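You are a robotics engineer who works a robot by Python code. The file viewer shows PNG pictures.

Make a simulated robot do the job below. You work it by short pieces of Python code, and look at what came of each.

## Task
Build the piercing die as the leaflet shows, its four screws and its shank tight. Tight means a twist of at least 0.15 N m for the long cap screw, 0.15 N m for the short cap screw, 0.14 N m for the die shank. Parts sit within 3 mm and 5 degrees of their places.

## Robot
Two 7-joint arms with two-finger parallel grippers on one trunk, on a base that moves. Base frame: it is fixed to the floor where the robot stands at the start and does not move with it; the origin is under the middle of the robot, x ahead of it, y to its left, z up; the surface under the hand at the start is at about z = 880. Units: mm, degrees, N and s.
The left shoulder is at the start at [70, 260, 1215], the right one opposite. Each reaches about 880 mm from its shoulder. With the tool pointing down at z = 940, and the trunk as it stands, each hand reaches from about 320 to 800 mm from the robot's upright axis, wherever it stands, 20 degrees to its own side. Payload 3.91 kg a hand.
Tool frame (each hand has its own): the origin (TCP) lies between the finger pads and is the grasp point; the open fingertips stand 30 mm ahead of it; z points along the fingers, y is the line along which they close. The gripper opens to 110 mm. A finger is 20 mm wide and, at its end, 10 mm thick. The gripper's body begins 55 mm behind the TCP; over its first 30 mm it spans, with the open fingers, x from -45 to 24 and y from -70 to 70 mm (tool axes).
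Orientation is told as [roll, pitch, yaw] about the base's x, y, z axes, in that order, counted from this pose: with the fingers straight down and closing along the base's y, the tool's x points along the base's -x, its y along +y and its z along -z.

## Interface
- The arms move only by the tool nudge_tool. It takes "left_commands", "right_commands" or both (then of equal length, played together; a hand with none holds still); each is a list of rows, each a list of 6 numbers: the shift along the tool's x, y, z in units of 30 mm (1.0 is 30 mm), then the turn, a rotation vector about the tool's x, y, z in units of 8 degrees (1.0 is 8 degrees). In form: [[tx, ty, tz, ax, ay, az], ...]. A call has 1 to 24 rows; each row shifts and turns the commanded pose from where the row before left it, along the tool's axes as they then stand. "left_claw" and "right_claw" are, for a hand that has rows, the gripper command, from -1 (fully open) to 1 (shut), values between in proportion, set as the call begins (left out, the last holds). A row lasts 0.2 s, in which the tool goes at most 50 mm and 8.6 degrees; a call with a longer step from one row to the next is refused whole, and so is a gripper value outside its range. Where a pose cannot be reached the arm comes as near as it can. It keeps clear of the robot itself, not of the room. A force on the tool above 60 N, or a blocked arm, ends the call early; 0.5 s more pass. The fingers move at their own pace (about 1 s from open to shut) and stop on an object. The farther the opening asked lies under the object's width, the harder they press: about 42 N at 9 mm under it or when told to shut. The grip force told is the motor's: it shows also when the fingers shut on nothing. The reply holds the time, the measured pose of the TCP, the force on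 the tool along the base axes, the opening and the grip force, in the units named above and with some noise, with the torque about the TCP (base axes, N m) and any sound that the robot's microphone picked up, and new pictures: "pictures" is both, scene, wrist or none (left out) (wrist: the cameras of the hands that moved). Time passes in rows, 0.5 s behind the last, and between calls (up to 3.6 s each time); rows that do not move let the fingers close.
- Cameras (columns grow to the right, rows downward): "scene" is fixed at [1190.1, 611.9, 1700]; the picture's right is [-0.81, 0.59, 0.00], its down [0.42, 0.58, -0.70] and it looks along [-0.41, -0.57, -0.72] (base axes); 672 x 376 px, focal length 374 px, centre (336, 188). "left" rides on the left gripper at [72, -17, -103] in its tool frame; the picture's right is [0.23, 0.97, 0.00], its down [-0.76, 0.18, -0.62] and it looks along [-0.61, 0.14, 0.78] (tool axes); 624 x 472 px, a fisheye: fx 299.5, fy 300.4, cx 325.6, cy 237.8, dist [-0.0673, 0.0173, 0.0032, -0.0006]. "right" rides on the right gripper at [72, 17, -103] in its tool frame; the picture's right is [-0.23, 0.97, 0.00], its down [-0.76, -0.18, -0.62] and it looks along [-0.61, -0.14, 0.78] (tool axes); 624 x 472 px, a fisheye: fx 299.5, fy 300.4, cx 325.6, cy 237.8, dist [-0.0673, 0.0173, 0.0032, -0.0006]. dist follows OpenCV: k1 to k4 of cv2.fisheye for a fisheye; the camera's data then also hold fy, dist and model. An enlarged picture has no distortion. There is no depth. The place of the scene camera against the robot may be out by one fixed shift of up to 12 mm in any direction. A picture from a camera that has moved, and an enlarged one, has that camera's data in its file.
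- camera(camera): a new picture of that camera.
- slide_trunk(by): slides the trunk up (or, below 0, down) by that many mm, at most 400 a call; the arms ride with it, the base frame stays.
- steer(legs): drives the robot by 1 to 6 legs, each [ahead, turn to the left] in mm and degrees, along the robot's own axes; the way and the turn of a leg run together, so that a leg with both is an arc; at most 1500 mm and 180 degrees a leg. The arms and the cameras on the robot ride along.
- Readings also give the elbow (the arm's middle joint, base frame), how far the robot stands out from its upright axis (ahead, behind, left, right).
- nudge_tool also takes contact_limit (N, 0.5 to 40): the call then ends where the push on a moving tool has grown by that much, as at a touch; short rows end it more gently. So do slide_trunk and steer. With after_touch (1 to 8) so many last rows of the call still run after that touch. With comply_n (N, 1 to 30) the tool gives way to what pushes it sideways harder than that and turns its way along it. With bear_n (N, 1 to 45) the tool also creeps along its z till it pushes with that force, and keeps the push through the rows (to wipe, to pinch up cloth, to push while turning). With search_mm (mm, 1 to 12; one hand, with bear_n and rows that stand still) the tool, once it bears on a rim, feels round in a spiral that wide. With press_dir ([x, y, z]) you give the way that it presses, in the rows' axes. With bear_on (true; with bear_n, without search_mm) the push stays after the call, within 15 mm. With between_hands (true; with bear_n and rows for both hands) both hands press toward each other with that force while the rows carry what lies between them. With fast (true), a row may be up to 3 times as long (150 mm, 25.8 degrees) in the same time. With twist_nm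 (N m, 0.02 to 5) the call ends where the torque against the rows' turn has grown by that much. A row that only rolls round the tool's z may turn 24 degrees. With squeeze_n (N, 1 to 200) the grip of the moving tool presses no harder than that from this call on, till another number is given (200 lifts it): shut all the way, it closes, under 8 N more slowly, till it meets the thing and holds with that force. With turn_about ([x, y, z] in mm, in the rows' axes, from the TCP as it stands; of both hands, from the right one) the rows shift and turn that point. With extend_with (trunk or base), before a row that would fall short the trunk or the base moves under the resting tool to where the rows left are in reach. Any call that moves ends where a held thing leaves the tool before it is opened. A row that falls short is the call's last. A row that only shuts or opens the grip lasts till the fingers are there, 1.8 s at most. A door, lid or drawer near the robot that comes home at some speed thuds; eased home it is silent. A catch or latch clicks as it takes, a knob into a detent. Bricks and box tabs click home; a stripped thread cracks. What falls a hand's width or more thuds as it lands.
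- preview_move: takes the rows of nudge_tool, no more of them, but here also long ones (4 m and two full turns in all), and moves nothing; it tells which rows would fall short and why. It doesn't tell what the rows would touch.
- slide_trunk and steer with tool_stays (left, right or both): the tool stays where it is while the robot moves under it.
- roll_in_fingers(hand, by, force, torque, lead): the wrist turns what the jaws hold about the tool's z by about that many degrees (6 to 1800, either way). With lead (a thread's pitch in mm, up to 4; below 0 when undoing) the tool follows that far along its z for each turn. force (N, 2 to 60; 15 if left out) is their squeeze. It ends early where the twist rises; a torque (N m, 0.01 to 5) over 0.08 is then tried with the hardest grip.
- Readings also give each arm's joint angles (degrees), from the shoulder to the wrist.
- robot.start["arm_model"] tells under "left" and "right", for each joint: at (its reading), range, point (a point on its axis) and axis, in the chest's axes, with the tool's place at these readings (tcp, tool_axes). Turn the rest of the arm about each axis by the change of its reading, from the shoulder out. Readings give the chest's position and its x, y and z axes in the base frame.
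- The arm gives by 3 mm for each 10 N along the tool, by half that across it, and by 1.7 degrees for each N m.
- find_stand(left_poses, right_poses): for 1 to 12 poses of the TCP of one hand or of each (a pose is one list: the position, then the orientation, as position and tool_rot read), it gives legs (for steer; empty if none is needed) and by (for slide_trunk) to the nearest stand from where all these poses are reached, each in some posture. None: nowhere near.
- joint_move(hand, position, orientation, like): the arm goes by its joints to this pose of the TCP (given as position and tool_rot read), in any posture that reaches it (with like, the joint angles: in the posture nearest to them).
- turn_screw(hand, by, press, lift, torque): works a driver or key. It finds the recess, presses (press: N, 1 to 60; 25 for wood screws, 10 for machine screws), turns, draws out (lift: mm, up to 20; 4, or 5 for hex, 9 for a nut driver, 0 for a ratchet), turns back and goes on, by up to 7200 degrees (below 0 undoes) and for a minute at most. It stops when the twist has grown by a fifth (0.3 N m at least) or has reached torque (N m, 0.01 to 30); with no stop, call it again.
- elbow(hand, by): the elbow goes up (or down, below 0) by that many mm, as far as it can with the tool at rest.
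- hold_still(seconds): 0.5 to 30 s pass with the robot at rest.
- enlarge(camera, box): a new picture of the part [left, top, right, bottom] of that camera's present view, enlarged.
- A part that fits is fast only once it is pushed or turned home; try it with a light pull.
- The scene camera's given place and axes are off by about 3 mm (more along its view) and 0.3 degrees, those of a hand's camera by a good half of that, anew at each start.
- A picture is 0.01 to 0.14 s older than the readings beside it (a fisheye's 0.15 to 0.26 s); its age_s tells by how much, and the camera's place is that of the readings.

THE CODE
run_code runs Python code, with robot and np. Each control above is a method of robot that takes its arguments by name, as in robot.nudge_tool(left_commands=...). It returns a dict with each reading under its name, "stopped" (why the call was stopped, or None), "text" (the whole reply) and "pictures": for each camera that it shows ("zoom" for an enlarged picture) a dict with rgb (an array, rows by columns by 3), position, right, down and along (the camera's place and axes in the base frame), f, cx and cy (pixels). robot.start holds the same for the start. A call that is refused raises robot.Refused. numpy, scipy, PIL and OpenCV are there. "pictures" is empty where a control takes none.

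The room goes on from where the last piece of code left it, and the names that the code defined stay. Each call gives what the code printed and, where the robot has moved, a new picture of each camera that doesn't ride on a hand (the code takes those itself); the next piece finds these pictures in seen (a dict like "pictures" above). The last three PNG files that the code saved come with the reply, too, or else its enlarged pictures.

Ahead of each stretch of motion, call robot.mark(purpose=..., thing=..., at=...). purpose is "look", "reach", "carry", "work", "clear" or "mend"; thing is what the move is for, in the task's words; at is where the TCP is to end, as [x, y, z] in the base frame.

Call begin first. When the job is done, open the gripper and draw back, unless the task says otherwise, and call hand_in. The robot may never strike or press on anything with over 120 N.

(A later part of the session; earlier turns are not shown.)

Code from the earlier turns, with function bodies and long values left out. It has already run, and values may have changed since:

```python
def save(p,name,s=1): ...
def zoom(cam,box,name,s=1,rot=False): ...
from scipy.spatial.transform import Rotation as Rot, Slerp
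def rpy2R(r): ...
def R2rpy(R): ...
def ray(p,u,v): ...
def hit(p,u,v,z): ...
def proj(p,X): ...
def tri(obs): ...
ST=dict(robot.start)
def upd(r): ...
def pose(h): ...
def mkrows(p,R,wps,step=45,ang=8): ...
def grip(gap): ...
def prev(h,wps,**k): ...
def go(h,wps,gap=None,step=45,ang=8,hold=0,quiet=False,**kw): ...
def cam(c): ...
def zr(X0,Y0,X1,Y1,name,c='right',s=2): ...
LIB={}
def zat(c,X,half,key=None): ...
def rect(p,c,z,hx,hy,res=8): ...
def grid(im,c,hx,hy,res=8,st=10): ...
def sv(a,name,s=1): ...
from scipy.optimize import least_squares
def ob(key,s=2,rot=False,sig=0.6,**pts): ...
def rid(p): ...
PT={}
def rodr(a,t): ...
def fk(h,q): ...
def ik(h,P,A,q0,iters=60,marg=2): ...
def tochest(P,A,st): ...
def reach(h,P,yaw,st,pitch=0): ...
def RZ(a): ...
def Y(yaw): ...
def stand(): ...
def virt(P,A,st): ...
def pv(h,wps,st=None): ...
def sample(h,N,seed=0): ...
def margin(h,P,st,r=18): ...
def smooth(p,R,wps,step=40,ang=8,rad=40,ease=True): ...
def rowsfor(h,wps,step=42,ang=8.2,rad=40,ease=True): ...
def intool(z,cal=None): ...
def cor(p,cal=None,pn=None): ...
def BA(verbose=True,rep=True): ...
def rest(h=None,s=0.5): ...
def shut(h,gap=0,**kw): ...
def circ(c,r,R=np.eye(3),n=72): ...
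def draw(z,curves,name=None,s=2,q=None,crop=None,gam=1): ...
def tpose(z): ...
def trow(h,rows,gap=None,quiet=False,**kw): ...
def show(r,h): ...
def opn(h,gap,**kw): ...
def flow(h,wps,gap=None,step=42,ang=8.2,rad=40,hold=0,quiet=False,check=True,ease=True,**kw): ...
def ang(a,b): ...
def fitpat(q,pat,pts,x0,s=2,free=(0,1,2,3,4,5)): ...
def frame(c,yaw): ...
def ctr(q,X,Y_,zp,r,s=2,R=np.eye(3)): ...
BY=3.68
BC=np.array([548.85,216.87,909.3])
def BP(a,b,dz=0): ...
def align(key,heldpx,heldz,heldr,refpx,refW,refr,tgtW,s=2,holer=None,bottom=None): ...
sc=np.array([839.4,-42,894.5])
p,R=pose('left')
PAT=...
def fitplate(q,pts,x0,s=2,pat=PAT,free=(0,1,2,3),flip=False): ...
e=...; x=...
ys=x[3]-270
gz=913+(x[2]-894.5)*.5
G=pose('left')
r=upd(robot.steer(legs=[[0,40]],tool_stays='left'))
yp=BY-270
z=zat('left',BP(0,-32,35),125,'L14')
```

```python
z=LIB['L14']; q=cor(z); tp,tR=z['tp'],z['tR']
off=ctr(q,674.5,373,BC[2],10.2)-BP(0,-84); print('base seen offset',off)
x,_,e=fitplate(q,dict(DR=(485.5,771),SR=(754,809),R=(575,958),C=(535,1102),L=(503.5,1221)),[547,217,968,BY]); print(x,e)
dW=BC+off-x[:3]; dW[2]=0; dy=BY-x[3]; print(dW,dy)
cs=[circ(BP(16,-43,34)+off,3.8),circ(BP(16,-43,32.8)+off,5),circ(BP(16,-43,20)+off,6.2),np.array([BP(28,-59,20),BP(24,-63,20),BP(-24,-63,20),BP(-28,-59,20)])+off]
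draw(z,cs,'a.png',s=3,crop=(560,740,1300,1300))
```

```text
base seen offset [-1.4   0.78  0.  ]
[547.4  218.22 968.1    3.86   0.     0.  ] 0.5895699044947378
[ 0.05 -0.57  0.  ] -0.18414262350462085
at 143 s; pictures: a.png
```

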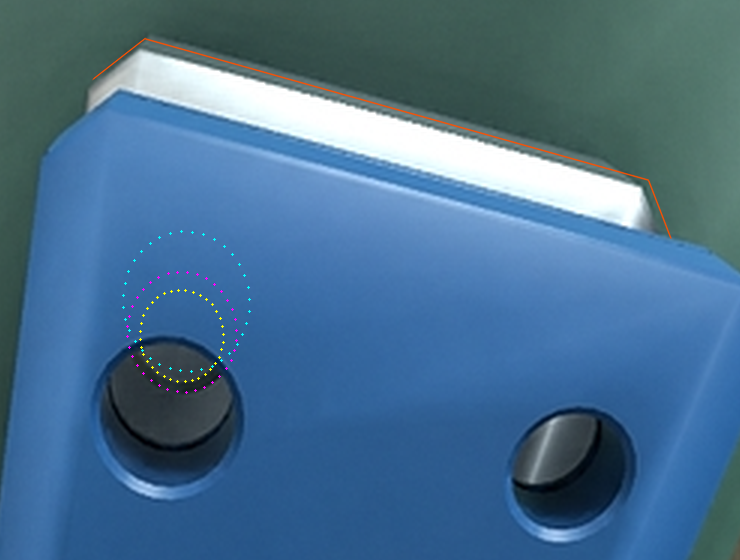

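```python
robot.mark(purpose='work',thing='stripper plate',at=[547.4,216.8,961])
dt=tR.T@dW
r=trow('left',[[dt[0],dt[1],3,0,0,-dy]]+[[0,0,3]]*11,contact_limit=13)
z=zat('left',BP(0,-10,34),125,'L15'); draw(z,[circ(BP(16,-43,34)+off,3.8),circ(BP(-16,-46,34)+off,5.3)],'a.png',s=1.5)
z=zat('scene',[550,217,925],31,'S12'); draw(z,[circ(BP(16,48,34),6.2),circ(BP(-16,46,34),5.3),circ(BP(16,-43,34),6.2)],'b.png',crop=(200,100,1100,700))
```

```text
left t 145.9 p [549.3 216.9 960.4] rot [ 0.1  0.  93.6] F [ 0.2 -0.3 -5.4] T [-0.09  0.   -0.01] gap 55.5 gf 41.8 stopped stopped in row 11 (left hand): the force on the tool changed by as much as was asked; the commanded pose now lies on the row's line, as far along as the tool got
    stopped in row 11 (left hand): the force on the tool changed by as much as was asked; the commanded pose now lies on the row's line, as far along as the tool got
at 146 s; pictures: scene, a.png, b.png
```

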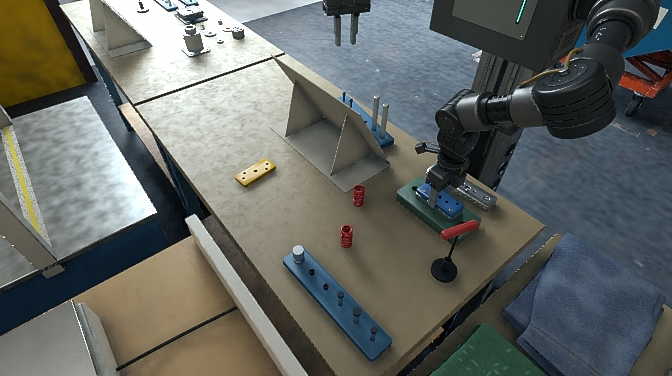

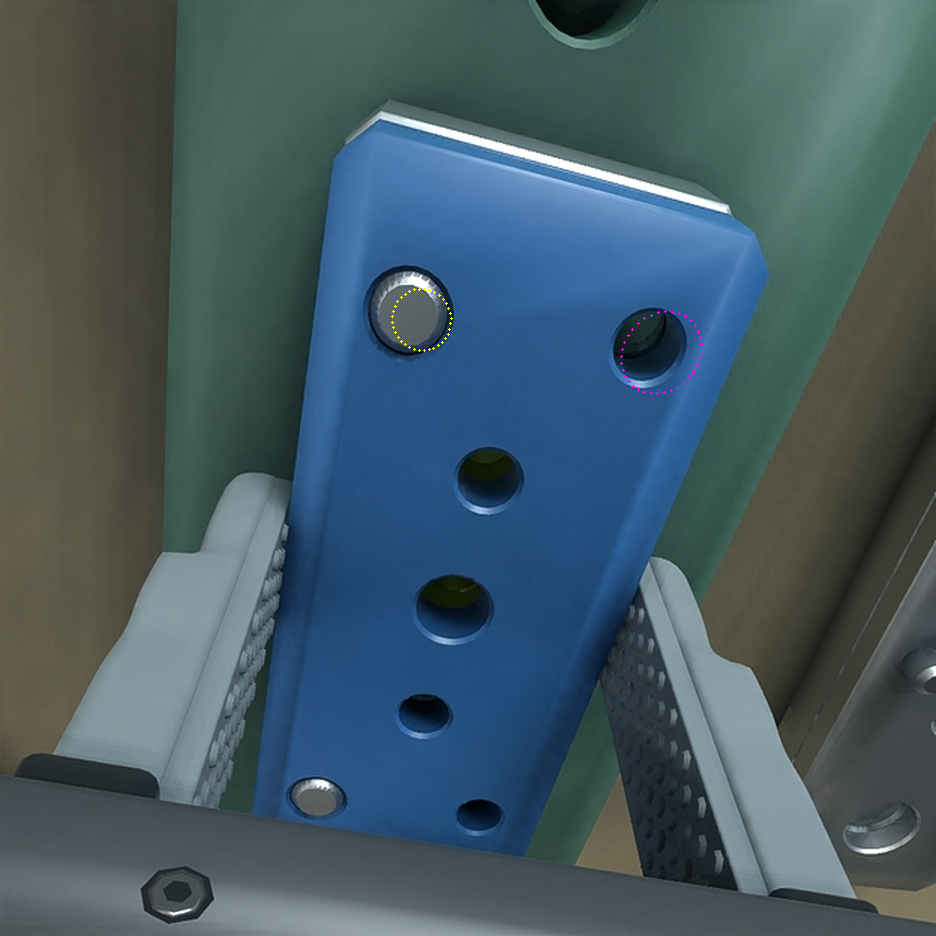

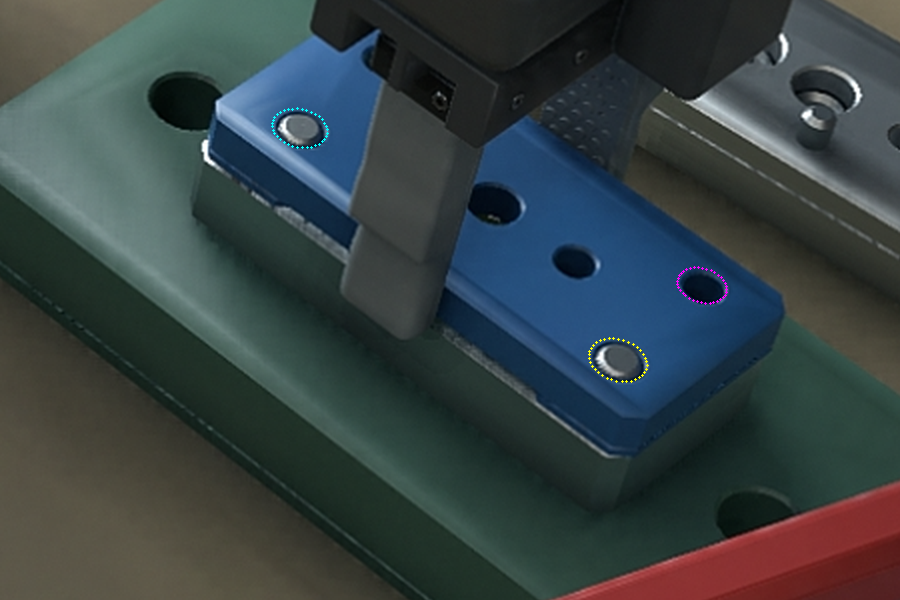

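```python
robot.mark(purpose='clear',thing='stripper plate',at=[560,340,1180])
r=opn('left',68); p,R=pose('left')
flow('left',[(p+[0,0,110],R,60),([560,340,1180],Y(-230))])
print(PT['ls1'],PT['ls2'])
robot.mark(purpose='reach',thing='long cap screw',at=[441.4,-322,957])
r=upd(robot.steer(legs=[[-196,14],[0,16.5]])); show(r,'right'); print(r['robot x, y, heading'],r['chest position'])
L1=np.array(PT['ls1'])
flow('right',[([515,-130,1210],Y(-90),80),([L1[0]+4,L1[1],1080],Y(-96),40),([L1[0],L1[1],990],Y(-96))],gap=28,hold=2)
z=zat('right',L1,60,'R10'); draw(z,[circ(L1,6.5)],'a.png',s=1.5); print(proj(cor(z),L1)*1.5)
```

```text
left t 148.8 p [ 558.8  340.3 1182.3] rot [ -0.2   0.4 129.8] F [-0.7  0.  -0.6] T [ 0.    0.05 -0.01] gap 67.9 gf 0.0 stopped None
    from [548.9 217.2 960.5] [ 0.1  0.  93.6] err [-1.2  0.3  2.3] q [ 116.   40. -119.  129.  -68.    8.  -60.] chest z 1405.3
[ 441.62 -321.55  933.25] [ 435.73 -373.2   933.58]
right t 151.7 p [ 443.9   54.3 1278.4] rot [  0.6   0.1 -79.1] F [-0.7 -0.2  0.1] T [0.02 0.   0.  ] gap 30.3 gf 0.0 stopped None
[-34.2, -5.7, 36.5] [-29.1, -9.6, 1407.2]
NOT MOVED: right hand would fall short: row 9, 10, 11 (row 9: joint 3, 5 at its end (1 is at the shoulder); short by 42.0 mm and 1.0 degrees; another posture of the arm reaches the last pose; with extend_with the robot looks for a place from which the rows are in reach)
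Traceback (most recent call last):
  File "code61", line 9, in <module>
    flow('right',[([515,-130,1210],Y(-90),80),([L1[0]+4,L1[1],1080],Y(-96),40),([L1[0],L1[1],990],Y(-96))],gap=28,hold=2)
    ~~~~^^^^^^^^^^^^^^^^^^^^^^^^^^^^^^^^^^^^^^^^^^^^^^^^^^^^^^^^^^^^^^^^^^^^^^^^^^^^^^^^^^^^^^^^^^^^^^^^^^^^^^^^^^^^^^^^^
  File "code34", line 9, in flow
    if not t.startswith('every row'): print('NOT MOVED:',t); raise RuntimeError('short')
                                                             ^^^^^^^^^^^^^^^^^^^^^^^^^^^
RuntimeError: short
at 152 s; pictures: scene
```

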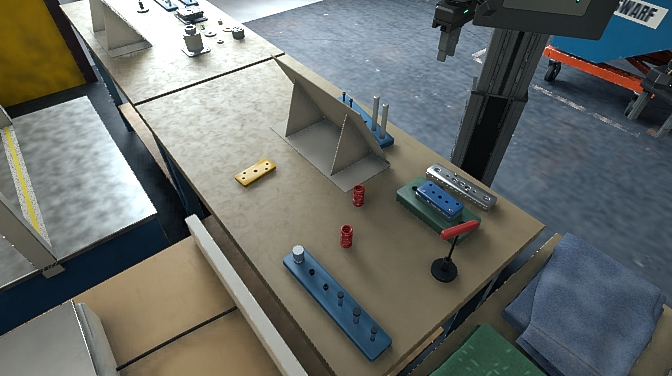

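```python
w=[([525,-70,1130],Y(-90),80),([520,-220,1040],Y(-96),60),([L1[0],L1[1],1020],Y(-96),25),([L1[0],L1[1],990],Y(-96))]
flow('right',w,gap=28,hold=2)
z=zat('right',L1,60,'R10'); draw(z,[circ(L1,6.5)],'a.png',s=1.5); print(proj(cor(z),L1)*1.5)
```

```text
right t 155.4 p [ 441.9 -323.9  989.4] rot [  0.1   0.1 -96.1] F [ 0.15  0.29 -0.33] T [-0.01  0.01  0.02] gap 28.5 gf 0.1 stopped None
    from [ 443.9   54.3 1278.4] [  0.6   0.1 -79.1] err [ 0.28 -2.35 -0.6 ] q [  82.   99. -124.  125.  -53.  -21. -120.] chest z 1404.5
[[491.24 513.05]]
at 155 s; pictures: scene, a.png
```

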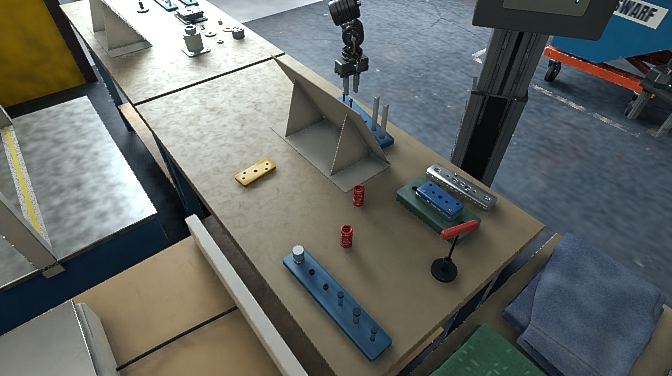

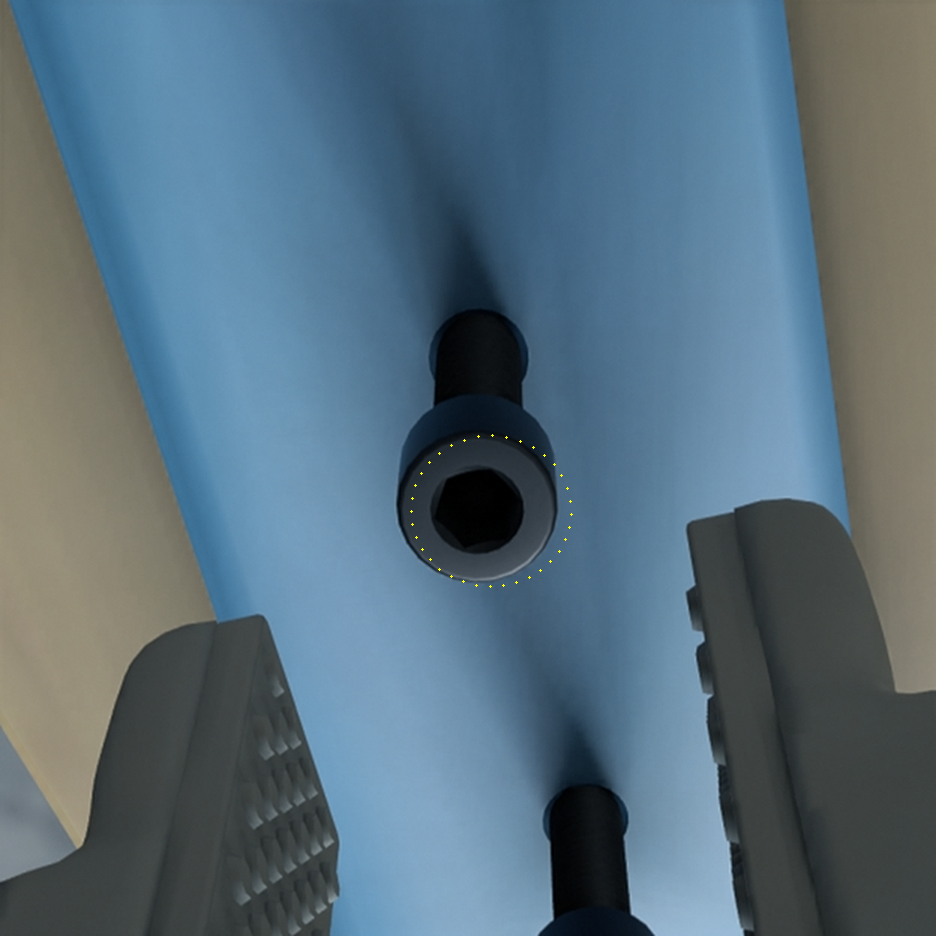

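```python
z=LIB['R10']; L1=ctr(cor(z),477.5,510,933.2,3.8,1.5); print(L1)
flow('right',[([L1[0],L1[1],970],Y(-96)),([L1[0],L1[1],956.8],Y(-96))],step=8,hold=2)
z=zat('right',L1,50,'R11'); draw(z,[circ(L1,6.5)],'a.png',s=1.5); print(proj(cor(z),L1)*1.5)
z=zat('scene',L1,31,'S13'); tp,tR=pose('right'); draw(z,[circ(L1,6.5),np.array([tp+tR@[a,b,30] for a,b in((10,-15),(-10,-15))]),np.array([tp+tR@[a,b,30] for a,b in((10,15),(-10,15))])],'b.png',s=4,crop=(1050,450,1650,1000))
```

```text
[ 440.63 -321.01  933.2 ]
right t 157.1 p [ 439.4 -321.1  956.4] rot [  0.1   0.  -96.1] F [-0.28 -0.22  0.18] T [ 0.    0.02 -0.04] gap 28.5 gf 0.0 stopped None
    from [ 441.9 -323.9  989.4] [  0.1   0.1 -96.1] err [-1.23 -0.09 -0.4 ] q [  75.   94. -127.  121.  -42.  -23. -121.] chest z 1404.9
[[467.32 459.69]]
at 157 s; pictures: scene, a.png, b.png
```

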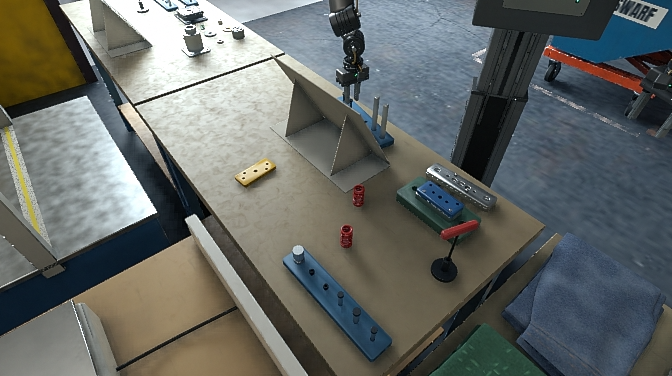

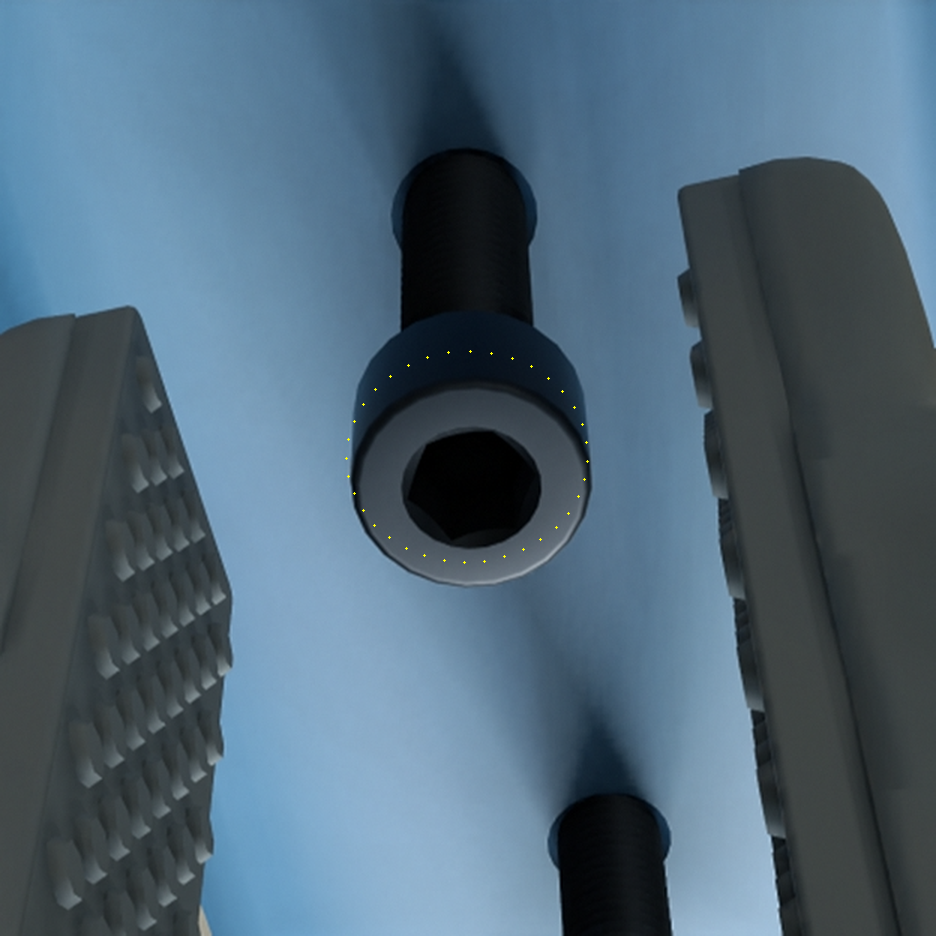

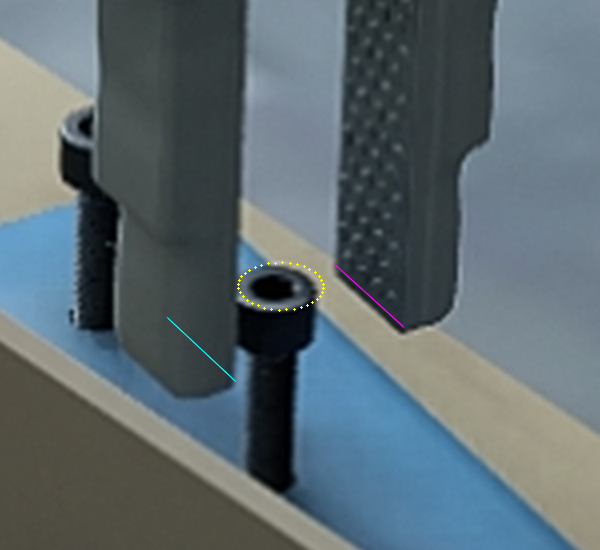

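```python
z=LIB['R11']; h_=ctr(intool(z),472,488,23.6,3.8,1.5); print(h_)
r=trow('right',[[h_[0],h_[1],0.3],[0,0,0]])
r=shut('right'); rest(); G=pose('right')
z=zat('right',L1,50,'R12'); draw(z,[circ([0,0,23.3],6.5)],'a.png',s=1.5,q=intool(z)); print(proj(intool(z),[0,0,23.3])*1.5)
```

```text
[-1.84  0.98 23.6 ]
right t 157.6 p [ 440.2 -320.9  956. ] rot [  0.1   0.1 -96.1] F [0.7 0.3 0.7] T [-0.01  0.    0.04] gap 28.5 gf 0.1 stopped None
right t 158.4 p [ 440.3 -321.1  955.9] rot [  0.1   0.1 -96.1] F [ 0.08  0.19 -0.35] T [0.03 0.02 0.  ] gap 12.1 gf 41.6 stopped None
[[476.44 484.77]]
at 159 s; pictures: scene, a.png
```

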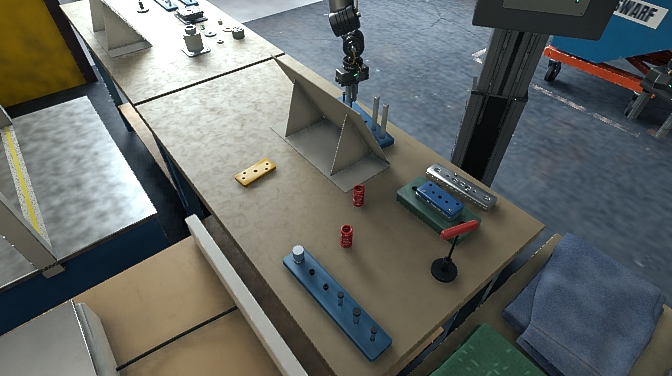

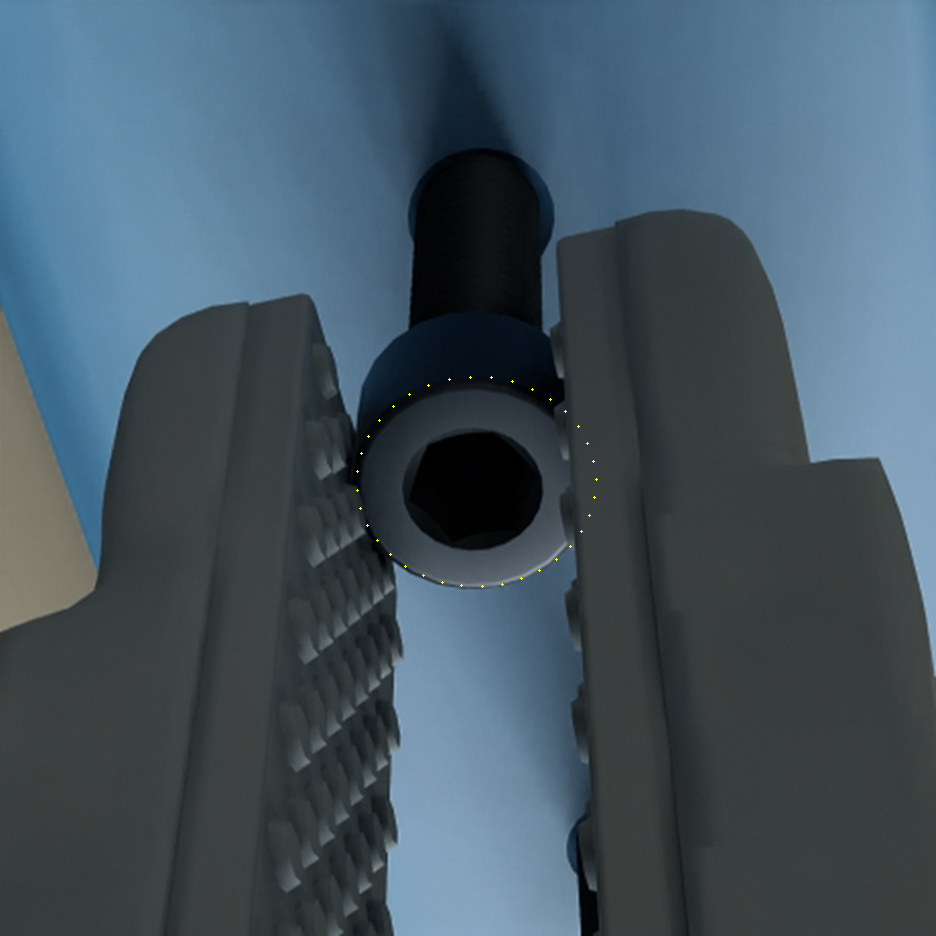

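```python
tg=BP(-16,46,34)
robot.mark(purpose='carry',thing='long cap screw',at=list(tg+[0,0,40]))
w=[(G[0]+[0,0,62],G[1],25),([520,-240,1045],Y(-96)),([530,-50,1050],Y(-94)),(tg+[0,2,112],Y(-90),25),(tg+[0,2,84],Y(-90))]
flow('right',w,step=40,hold=2)
z=zat('right',tg+[0,0,8],75,'R13'); sv(z['rgb'],'a.png',2)
print((proj(cor(z),[tg,BP(16,48,34),BP(0,23,34)])*2).round())
z=zat('scene',tg+[0,0,15],31,'S14'); tp,tR=pose('right'); draw(z,[circ(tg,5.3),circ(tp+tR@[0,0,72],4,tR)],'b.png',s=4,crop=(1050,450,1650,1000))
```

```text
right t 163.5 p [ 529.6  263.6 1026.5] rot [ -0.2   0.1 -89.9] F [-0.02  0.25 -0.67] T [0.   0.03 0.01] gap 12.1 gf 42.0 stopped None
    from [ 440.3 -321.1  955.9] [  0.1   0.1 -96.1] err [-0.33 -0.15 -0.8 ] q [  87.    5. -114.   59.  -67.    9.  -87.] chest z 1409.4
[[631. 661.]
 [978. 539.]
 [860. 840.]]
at 164 s; pictures: scene, a.png, b.png
```

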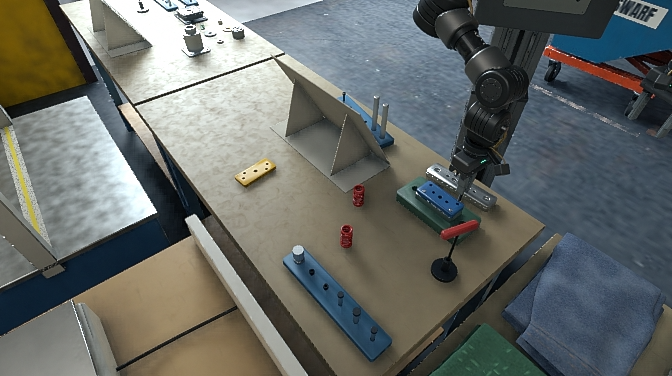

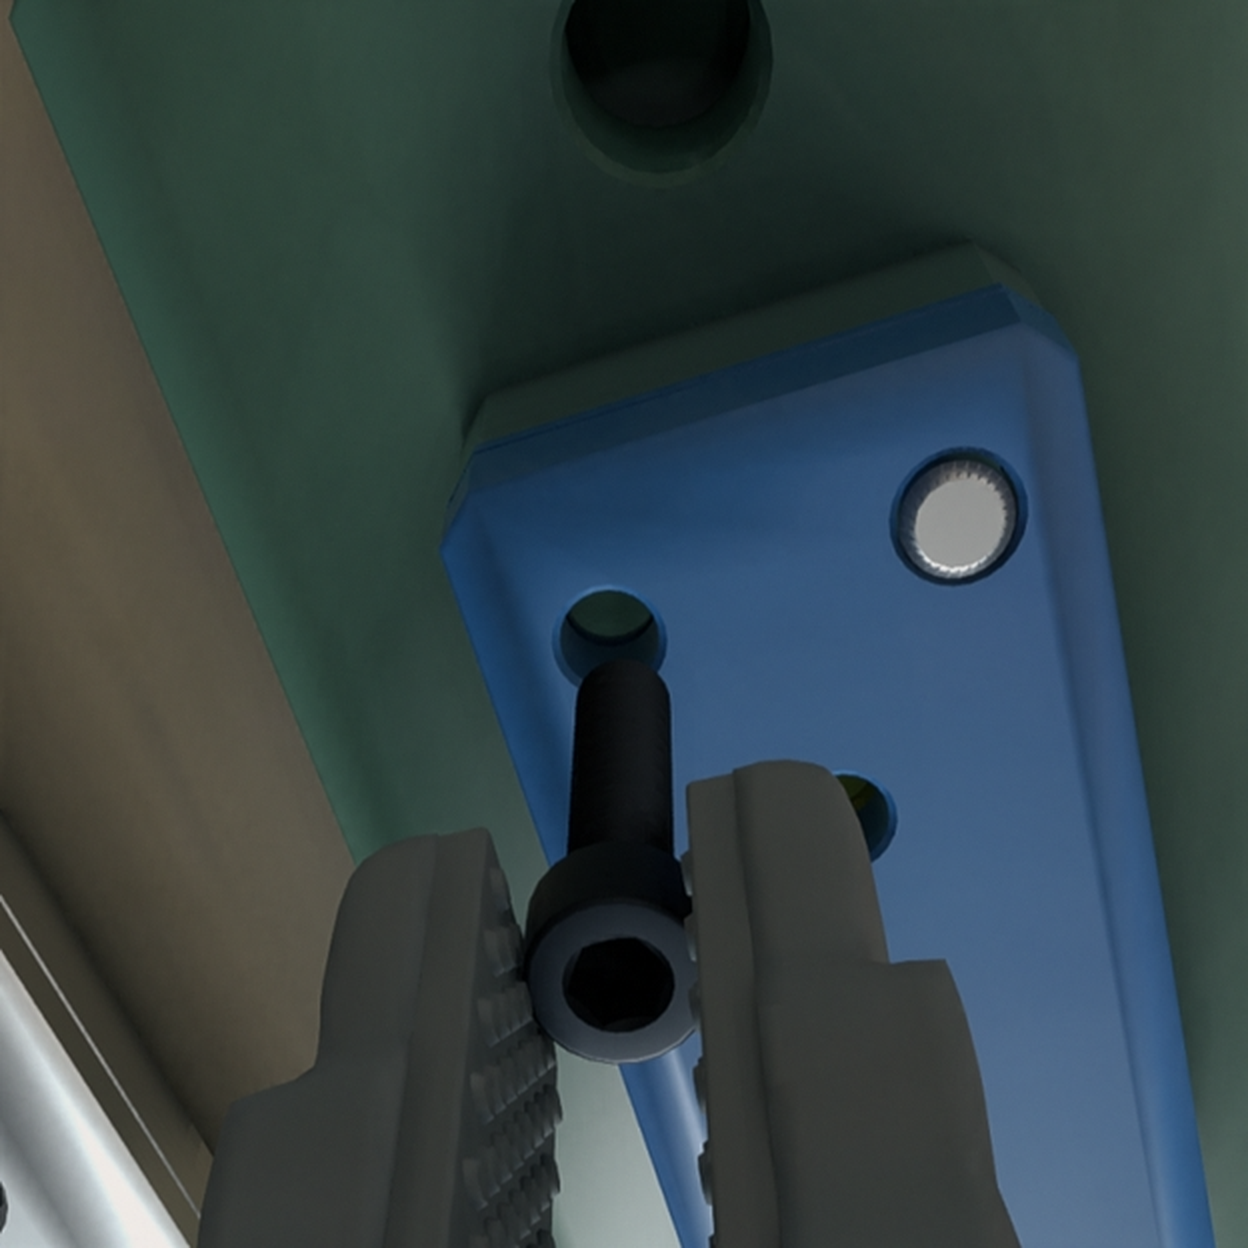

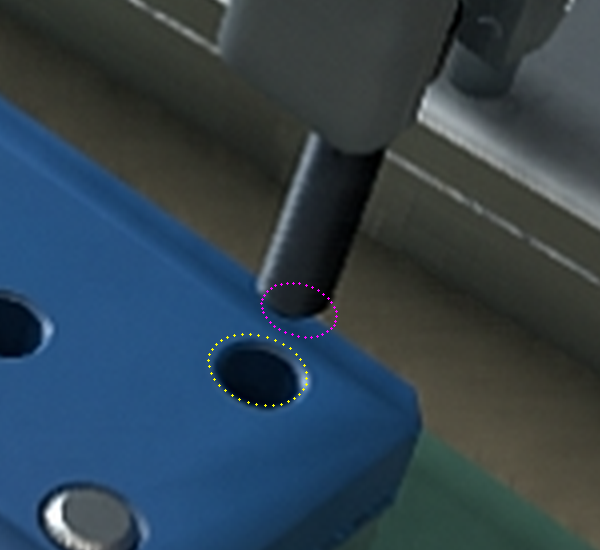

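```python
d=align('R13',(619,985),23.3,3.8,(959,516),BP(16,48,34),6.2,tg,holer=5.3,bottom=(47.5,3.9))
robot.mark(purpose='work',thing='long cap screw',at=list(tg+[0,0,39]))
r=trow('right',[[d[0]/2,d[1]/2,3.5]]*2+[[0,0,3.5]]*14,contact_limit=7)
z=zat('right',tg+[0,0,8],60,'R14'); sv(z['rgb'],'a.png',1.5)
z=zat('scene',tg+[0,0,15],31,'S15'); tp,tR=pose('right'); draw(z,[circ(tg,5.3)],'b.png',s=4,crop=(1050,450,1650,1000))
```

```text
held [-0.4  -0.21 23.3 ] ref seen-pred [ 2.18 -1.4  -0.  ] hole [ 0.18 -0.79 83.19] shift [ 0.58 -0.58]
 hole box [550.67 583.05] [669.08 698.31]
 bottom box [572.02 657.87] [663.66 745.46]
right t 167.2 p [529.7 263.7 979.8] rot [ -0.1   0.1 -90. ] F [ 2.2 -0.4 -0.2] T [-0.06 -0.08 -0.01] gap 11.6 gf 41.9 stopped stopped in row 16 (right hand): the force on the tool changed by as much as was asked; the commanded pose now lies on the row's line, as far along as the tool got
    stopped in row 16 (right hand): the force on the tool changed by as much as was asked; the commanded pose now lies on the row's line, as far along as the tool got
at 167 s; pictures: scene, a.png, b.png
```

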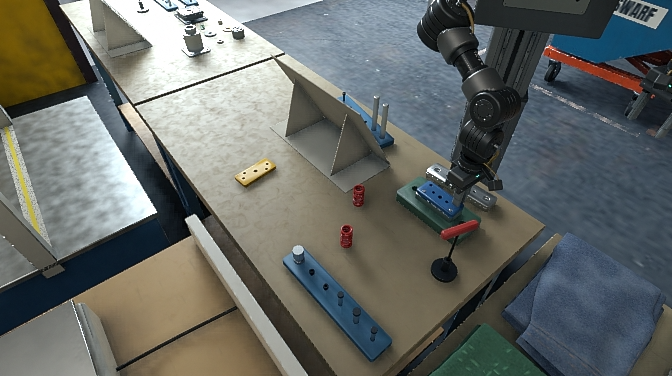

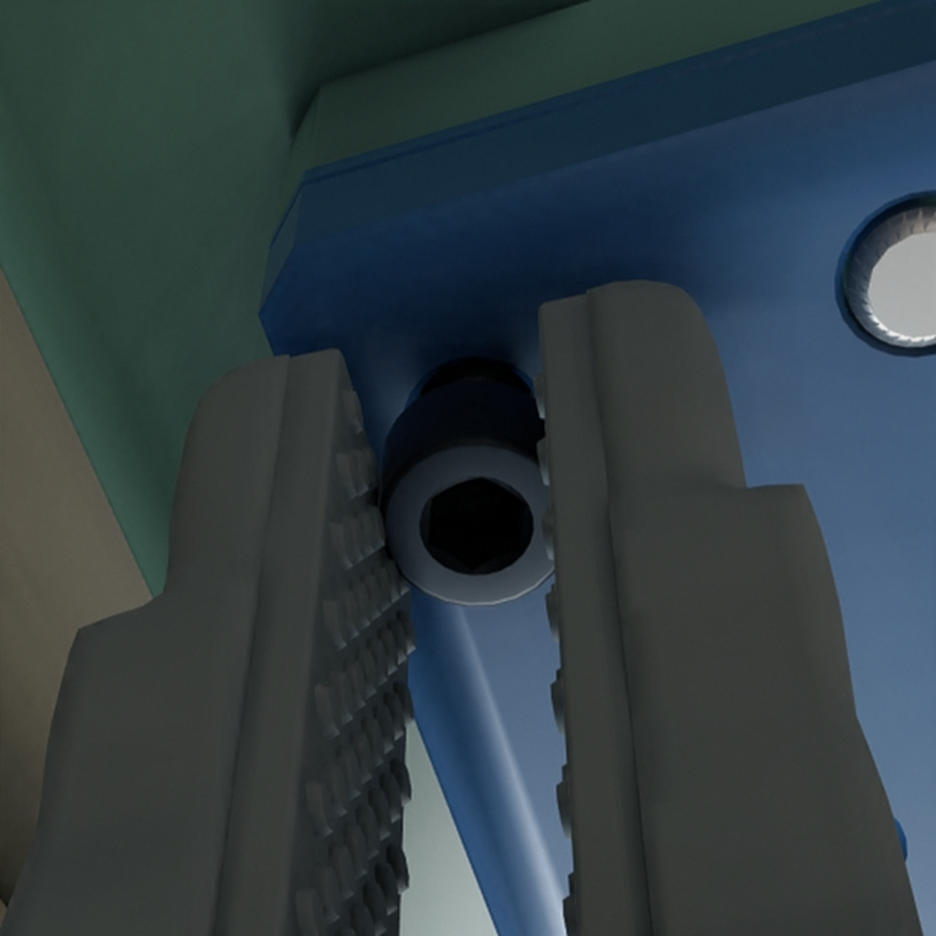

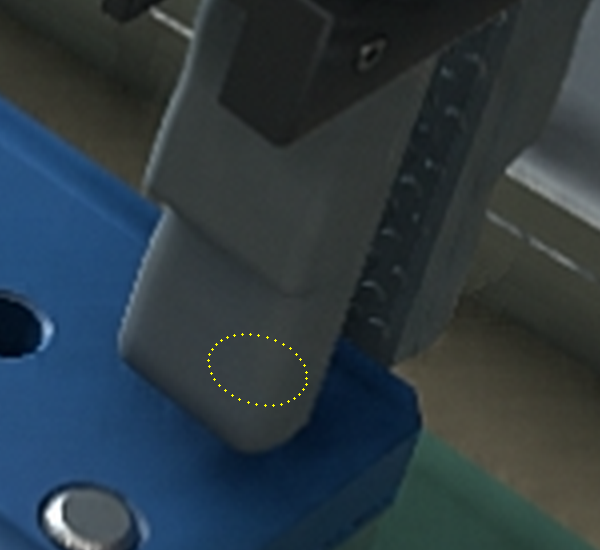

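```python
z=LIB['R14']; print(ctr(intool(z),476,526,23.3,3.8,1.5))
r=upd(robot.roll_in_fingers(hand='right',by=720,lead=1.25,torque=0.25)); print(r['text'])
rest()
z=zat('right',tg+[0,0,8],60,'R15'); draw(z,[circ(tg+[0,0,10.9],6.5),circ(tg,5.3)],'a.png',s=1.5,gam=.7)
z=zat('scene',tg+[0,0,15],31,'S16'); draw(z,[circ(tg+[0,0,10.9],6.5)],'b.png',s=4,crop=(1050,450,1650,1000))
```

```text
[-1.63 -0.26 23.3 ]
time_s: 226.0
left_position: [155.5, 457.7, 1181.3]
left_tool_rot: [-0.2, 0.2, 160.7]
left_wrist_force: [-0.5, 1.3, 0.7]
left_mean force: [-0.07, 0.18, -0.02]
left_wrist_torque: [0.0, 0.02, 0.0]
left_finger_gap: 67.9
left_finger_force: 0.0
left_joint angles: [114.9, 39.0, -118.8, 128.6, -68.4, 7.1, -59.5]
left_elbow: [-23.7, 587.0, 1530.0]
right_position: [530.7, 263.0, 973.6]
right_tool_rot: [-1.2, 0.4, -24.9]
right_wrist_force: [-1.1, -0.6, 0.0]
right_mean force: [0.02, -0.24, -0.04]
right_wrist_torque: [0.02, 0.0, 0.01]
right_finger_gap: 20.4
right_finger_force: 0.0
right_joint angles: [65.1, 0.3, -57.2, 31.5, -84.0, -39.3, 173.4]
right_elbow: [449.3, 48.9, 1267.0]
trunk travel left (down, up): [-922.0, 18.0]
robot x, y, heading: [-34.2, -5.7, 36.5]
stands out: [692.0, 284.0, 555.0, 329.0]
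chest position: [-28.8, -10.8, 1411.4]
chest axes: [[0.8053, 0.5929, -0.0002], [-0.5929, 0.8053, -0.0001], [0.0001, 0.0002, 1.0]]
fingers rolled: 482.0
strokes: 10
at 227 s; pictures: scene, a.png, b.png
```

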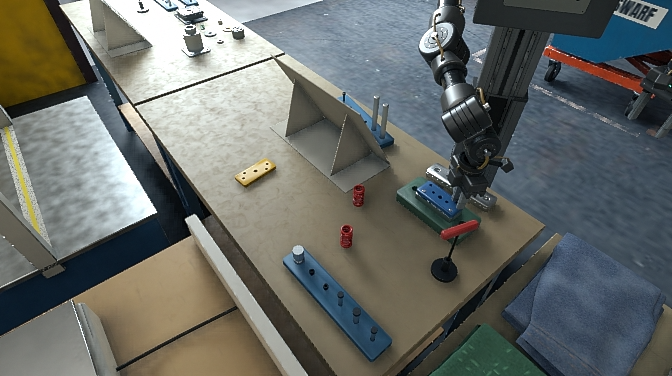

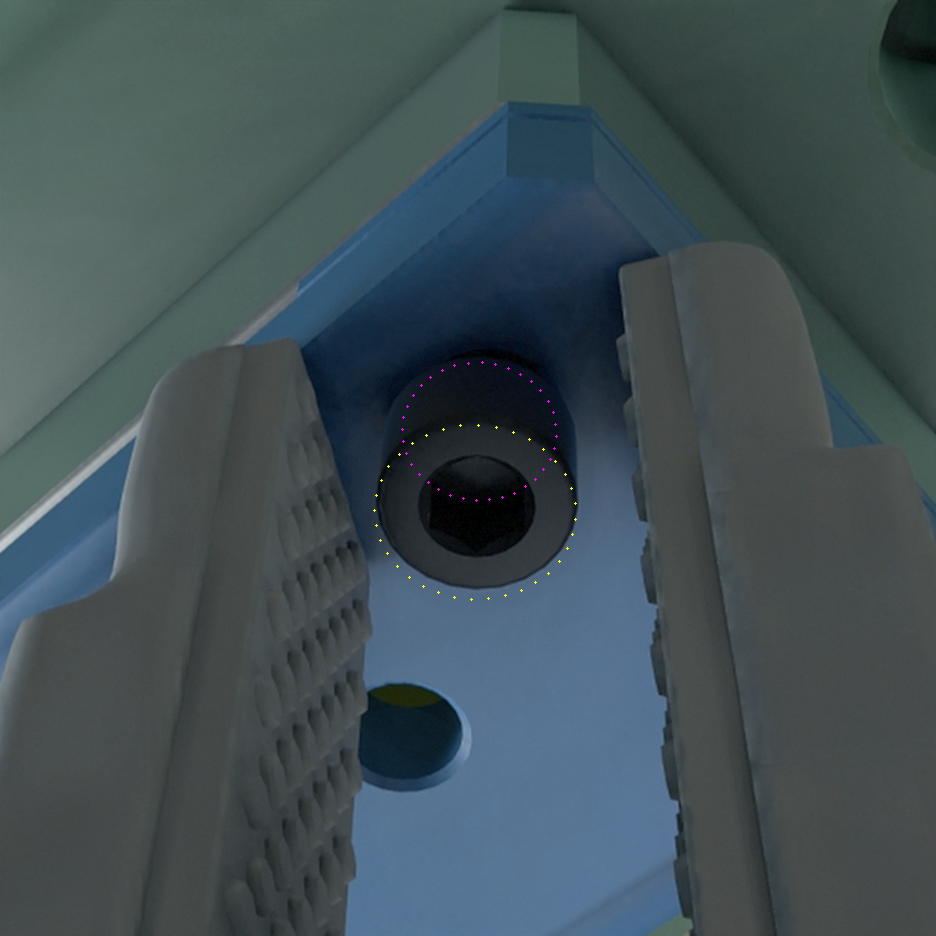

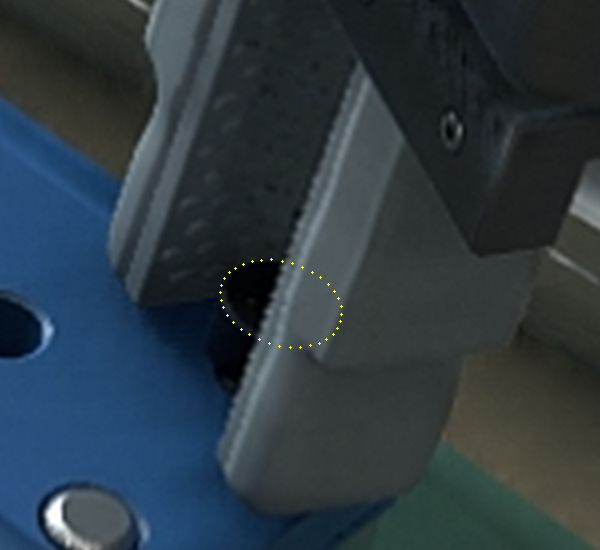

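```python
def headh(key,headpx,refs,axisab,z0=34,s=1.5,hr=3.8):
    """height of a screw's head top over the plane z0, from rim centres refs {name:px}"""
    z=LIB[key]; q=cor(z); offs=[ctr(q,*px,BC[2]+z0,PAT[n][2],s)-BP(PAT[n][0],PAT[n][1],z0) for n,px in refs.items()]; off=np.mean(offs,0)
    f=lambda h:np.linalg.norm(ctr(q,*headpx,BC[2]+z0+h,hr,s)[:2]-(BP(*axisab)+off)[:2])
    hs=np.arange(4,20,.1); e=[f(h) for h in hs]; i=int(np.argmin(e)); tp,tR=z['tp'],z['tR']
    print('offs',np.array(offs),'head top above plate %.1f (miss %.2f)'%(hs[i],e[i]),'axis in tool',tR.T@(BP(*axisab,z0+hs[i])+off-tp)); return off
z=zat('right',tg+[0,0,4],110,'R16'); sv((255*(z['rgb']/255.)**.7).astype(np.uint8),'a.png',2)
print((proj(cor(z),[tg,BP(16,48,34),BP(0,23,34),BP(0,0,34),BP(0,84)])*2).round())
```

```text
[[633. 668.]
 [829. 844.]
 [577. 872.]
 [443. 968.]
 [968. 434.]]
at 227 s; pictures: a.png
```

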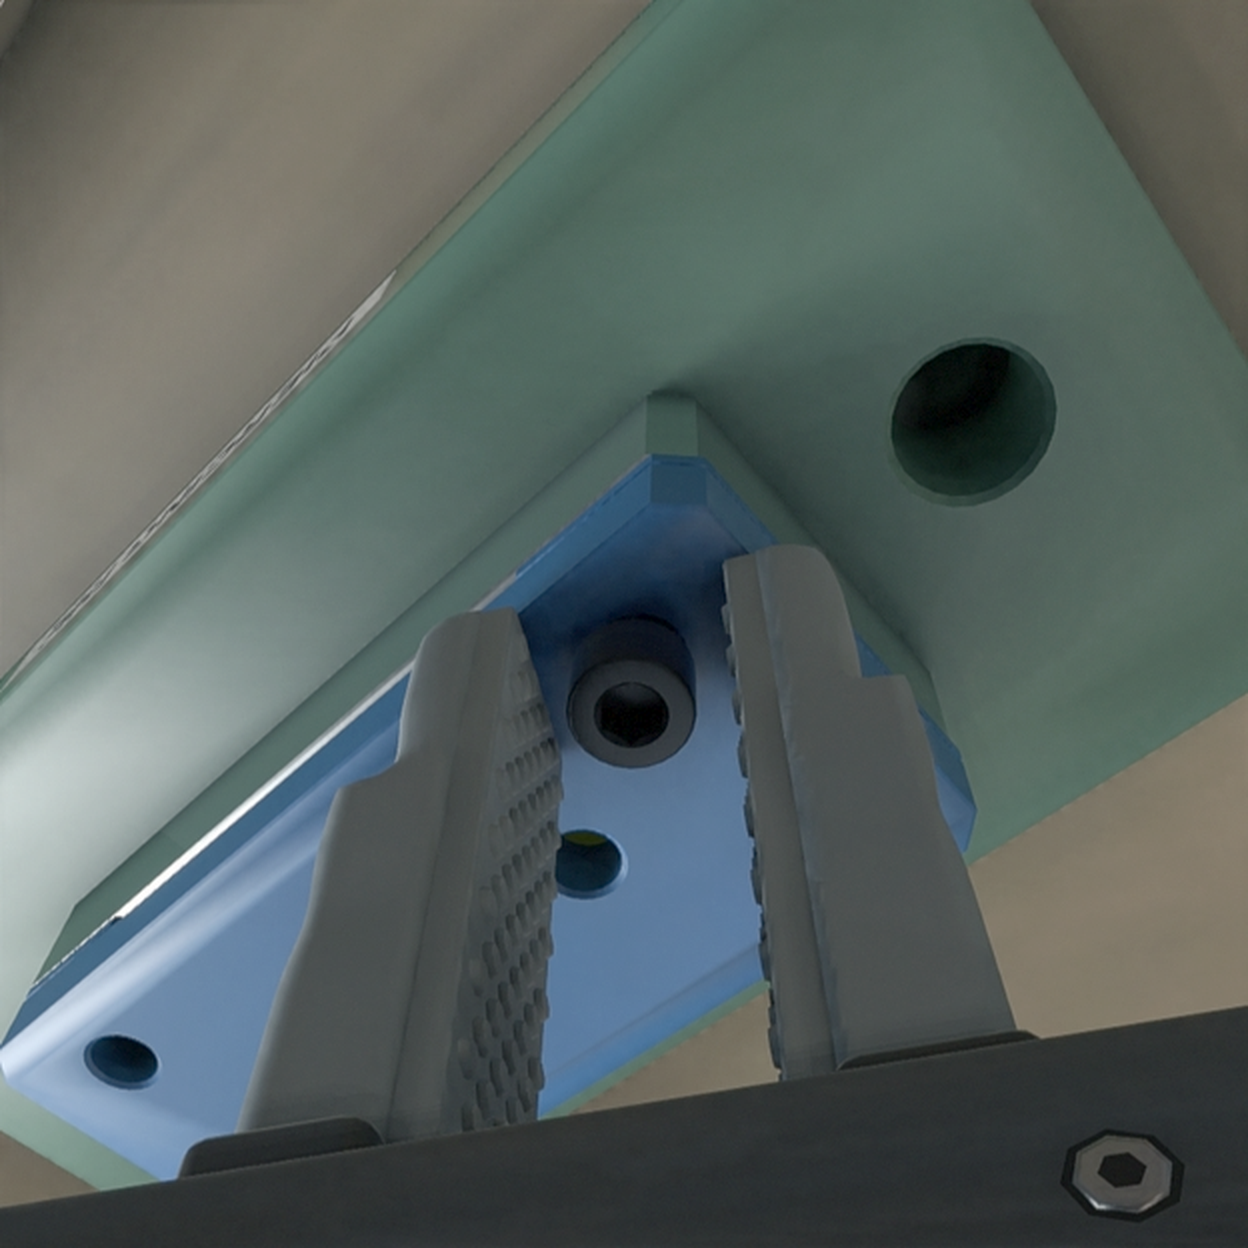

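```python
PA={n:(v[0],v[1],v[2],34 if n[0]!='P' else 0) for n,v in PAT.items()}
def headfit(key,pts,headpx,ab,s=2,pat=PA,free=(0,1,2,3),hr=3.8,z0=34):
    z=LIB[key]; q=cor(z); x,R,e=fitplate(q,pts,[*BC,BY],s,pat,free)
    hs=np.arange(z0,z0+60,.1); er=[np.linalg.norm((lambda p:(p.max(0)+p.min(0))/2*s)(proj(q,circ(x[:3]+R@[ab[0],ab[1],h],hr)))-headpx) for h in hs]; i=int(np.argmin(er))
    top=x[:3]+R@[ab[0],ab[1],hs[i]]
    print('base',x[:4],'fit %.1f px;'%e,'head top over plate %.1f (miss %.1f px)'%(hs[i]-z0,er[i]),'head in tool',z['tR'].T@(top-z['tp'])); return x
x=headfit('R16',dict(PL=(972.5,421.5),L=(586,864),SR=(122,1061)),(631.5,713),(-16,46))
x=headfit('R14',dict(DL=(921,274)),(476,526),(-16,46),s=1.5,free=(0,1))
for n in ('cw','ccw'):
    print(n,robot.preview_move(right_commands=[[0,0,0,0,0,(3 if n=='cw' else -3)]]*12)['text'])
```

```text
base [548.57 217.89 908.83   3.71] fit 3.2 px; head top over plate 11.4 (miss 5.0 px) head in tool [ 0.71 -0.26 19.38]
base [548.65 217.95 909.3    3.68] fit 0.0 px; head top over plate 14.5 (miss 2.5 px) head in tool [-0.91  0.07 22.  ]
cw right hand would fall short: row 8, 9, 10, 11, 12 (row 8: the arm would meet the robot's body; short by 0.0 mm and 23.0 degrees; another posture of the arm reaches the last pose; with extend_with the robot looks for a place from which the rows are in reach)
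ccw every row is in reach
at 227 s; pictures: scene
```

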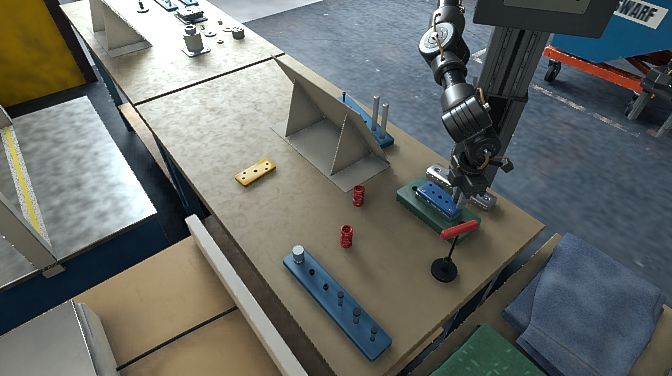

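```python
robot.mark(purpose='work',thing='long cap screw',at=[530,263,976])
r=trow('right',[[0.5,-0.2,-2.6,0,0,-8]],contact_limit=8)
r=trow('right',[[0,0,0,0,0,-23.5]]*12+[[0,0,0]]*2); print(r['right_joint angles'],r['right_elbow'])
z=zat('right',tg+[0,0,4],110,'R17'); sv((255*(z['rgb']/255.)**.7).astype(np.uint8),'a.png',2)
print((proj(cor(z),[tg,BP(16,48,34),BP(0,23,34),BP(0,0,34),BP(0,84)])*2).round())
```

```text
right t 227.2 p [529.7 261.7 977.2] rot [ -1.2   0.5 -17.2] F [ 0.2 -0.5 -0.3] T [ 0.   -0.02 -0.01] gap 20.4 gf 0.0 stopped None
right t 230.2 p [530.2 262.1 977.1] rot [ -1.   -1.2 -94.5] F [ 0.09  0.11 -0.22] T [0.02 0.03 0.  ] gap 20.4 gf 0.0 stopped None
[84.8, -1.0, -129.1, 52.5, -55.6, 19.3, -78.3] [463.1, 68.3, 1358.6]
[[630. 665.]
 [915. 550.]
 [830. 786.]
 [881. 929.]
 [645. 171.]]
at 230 s; pictures: scene, a.png
```

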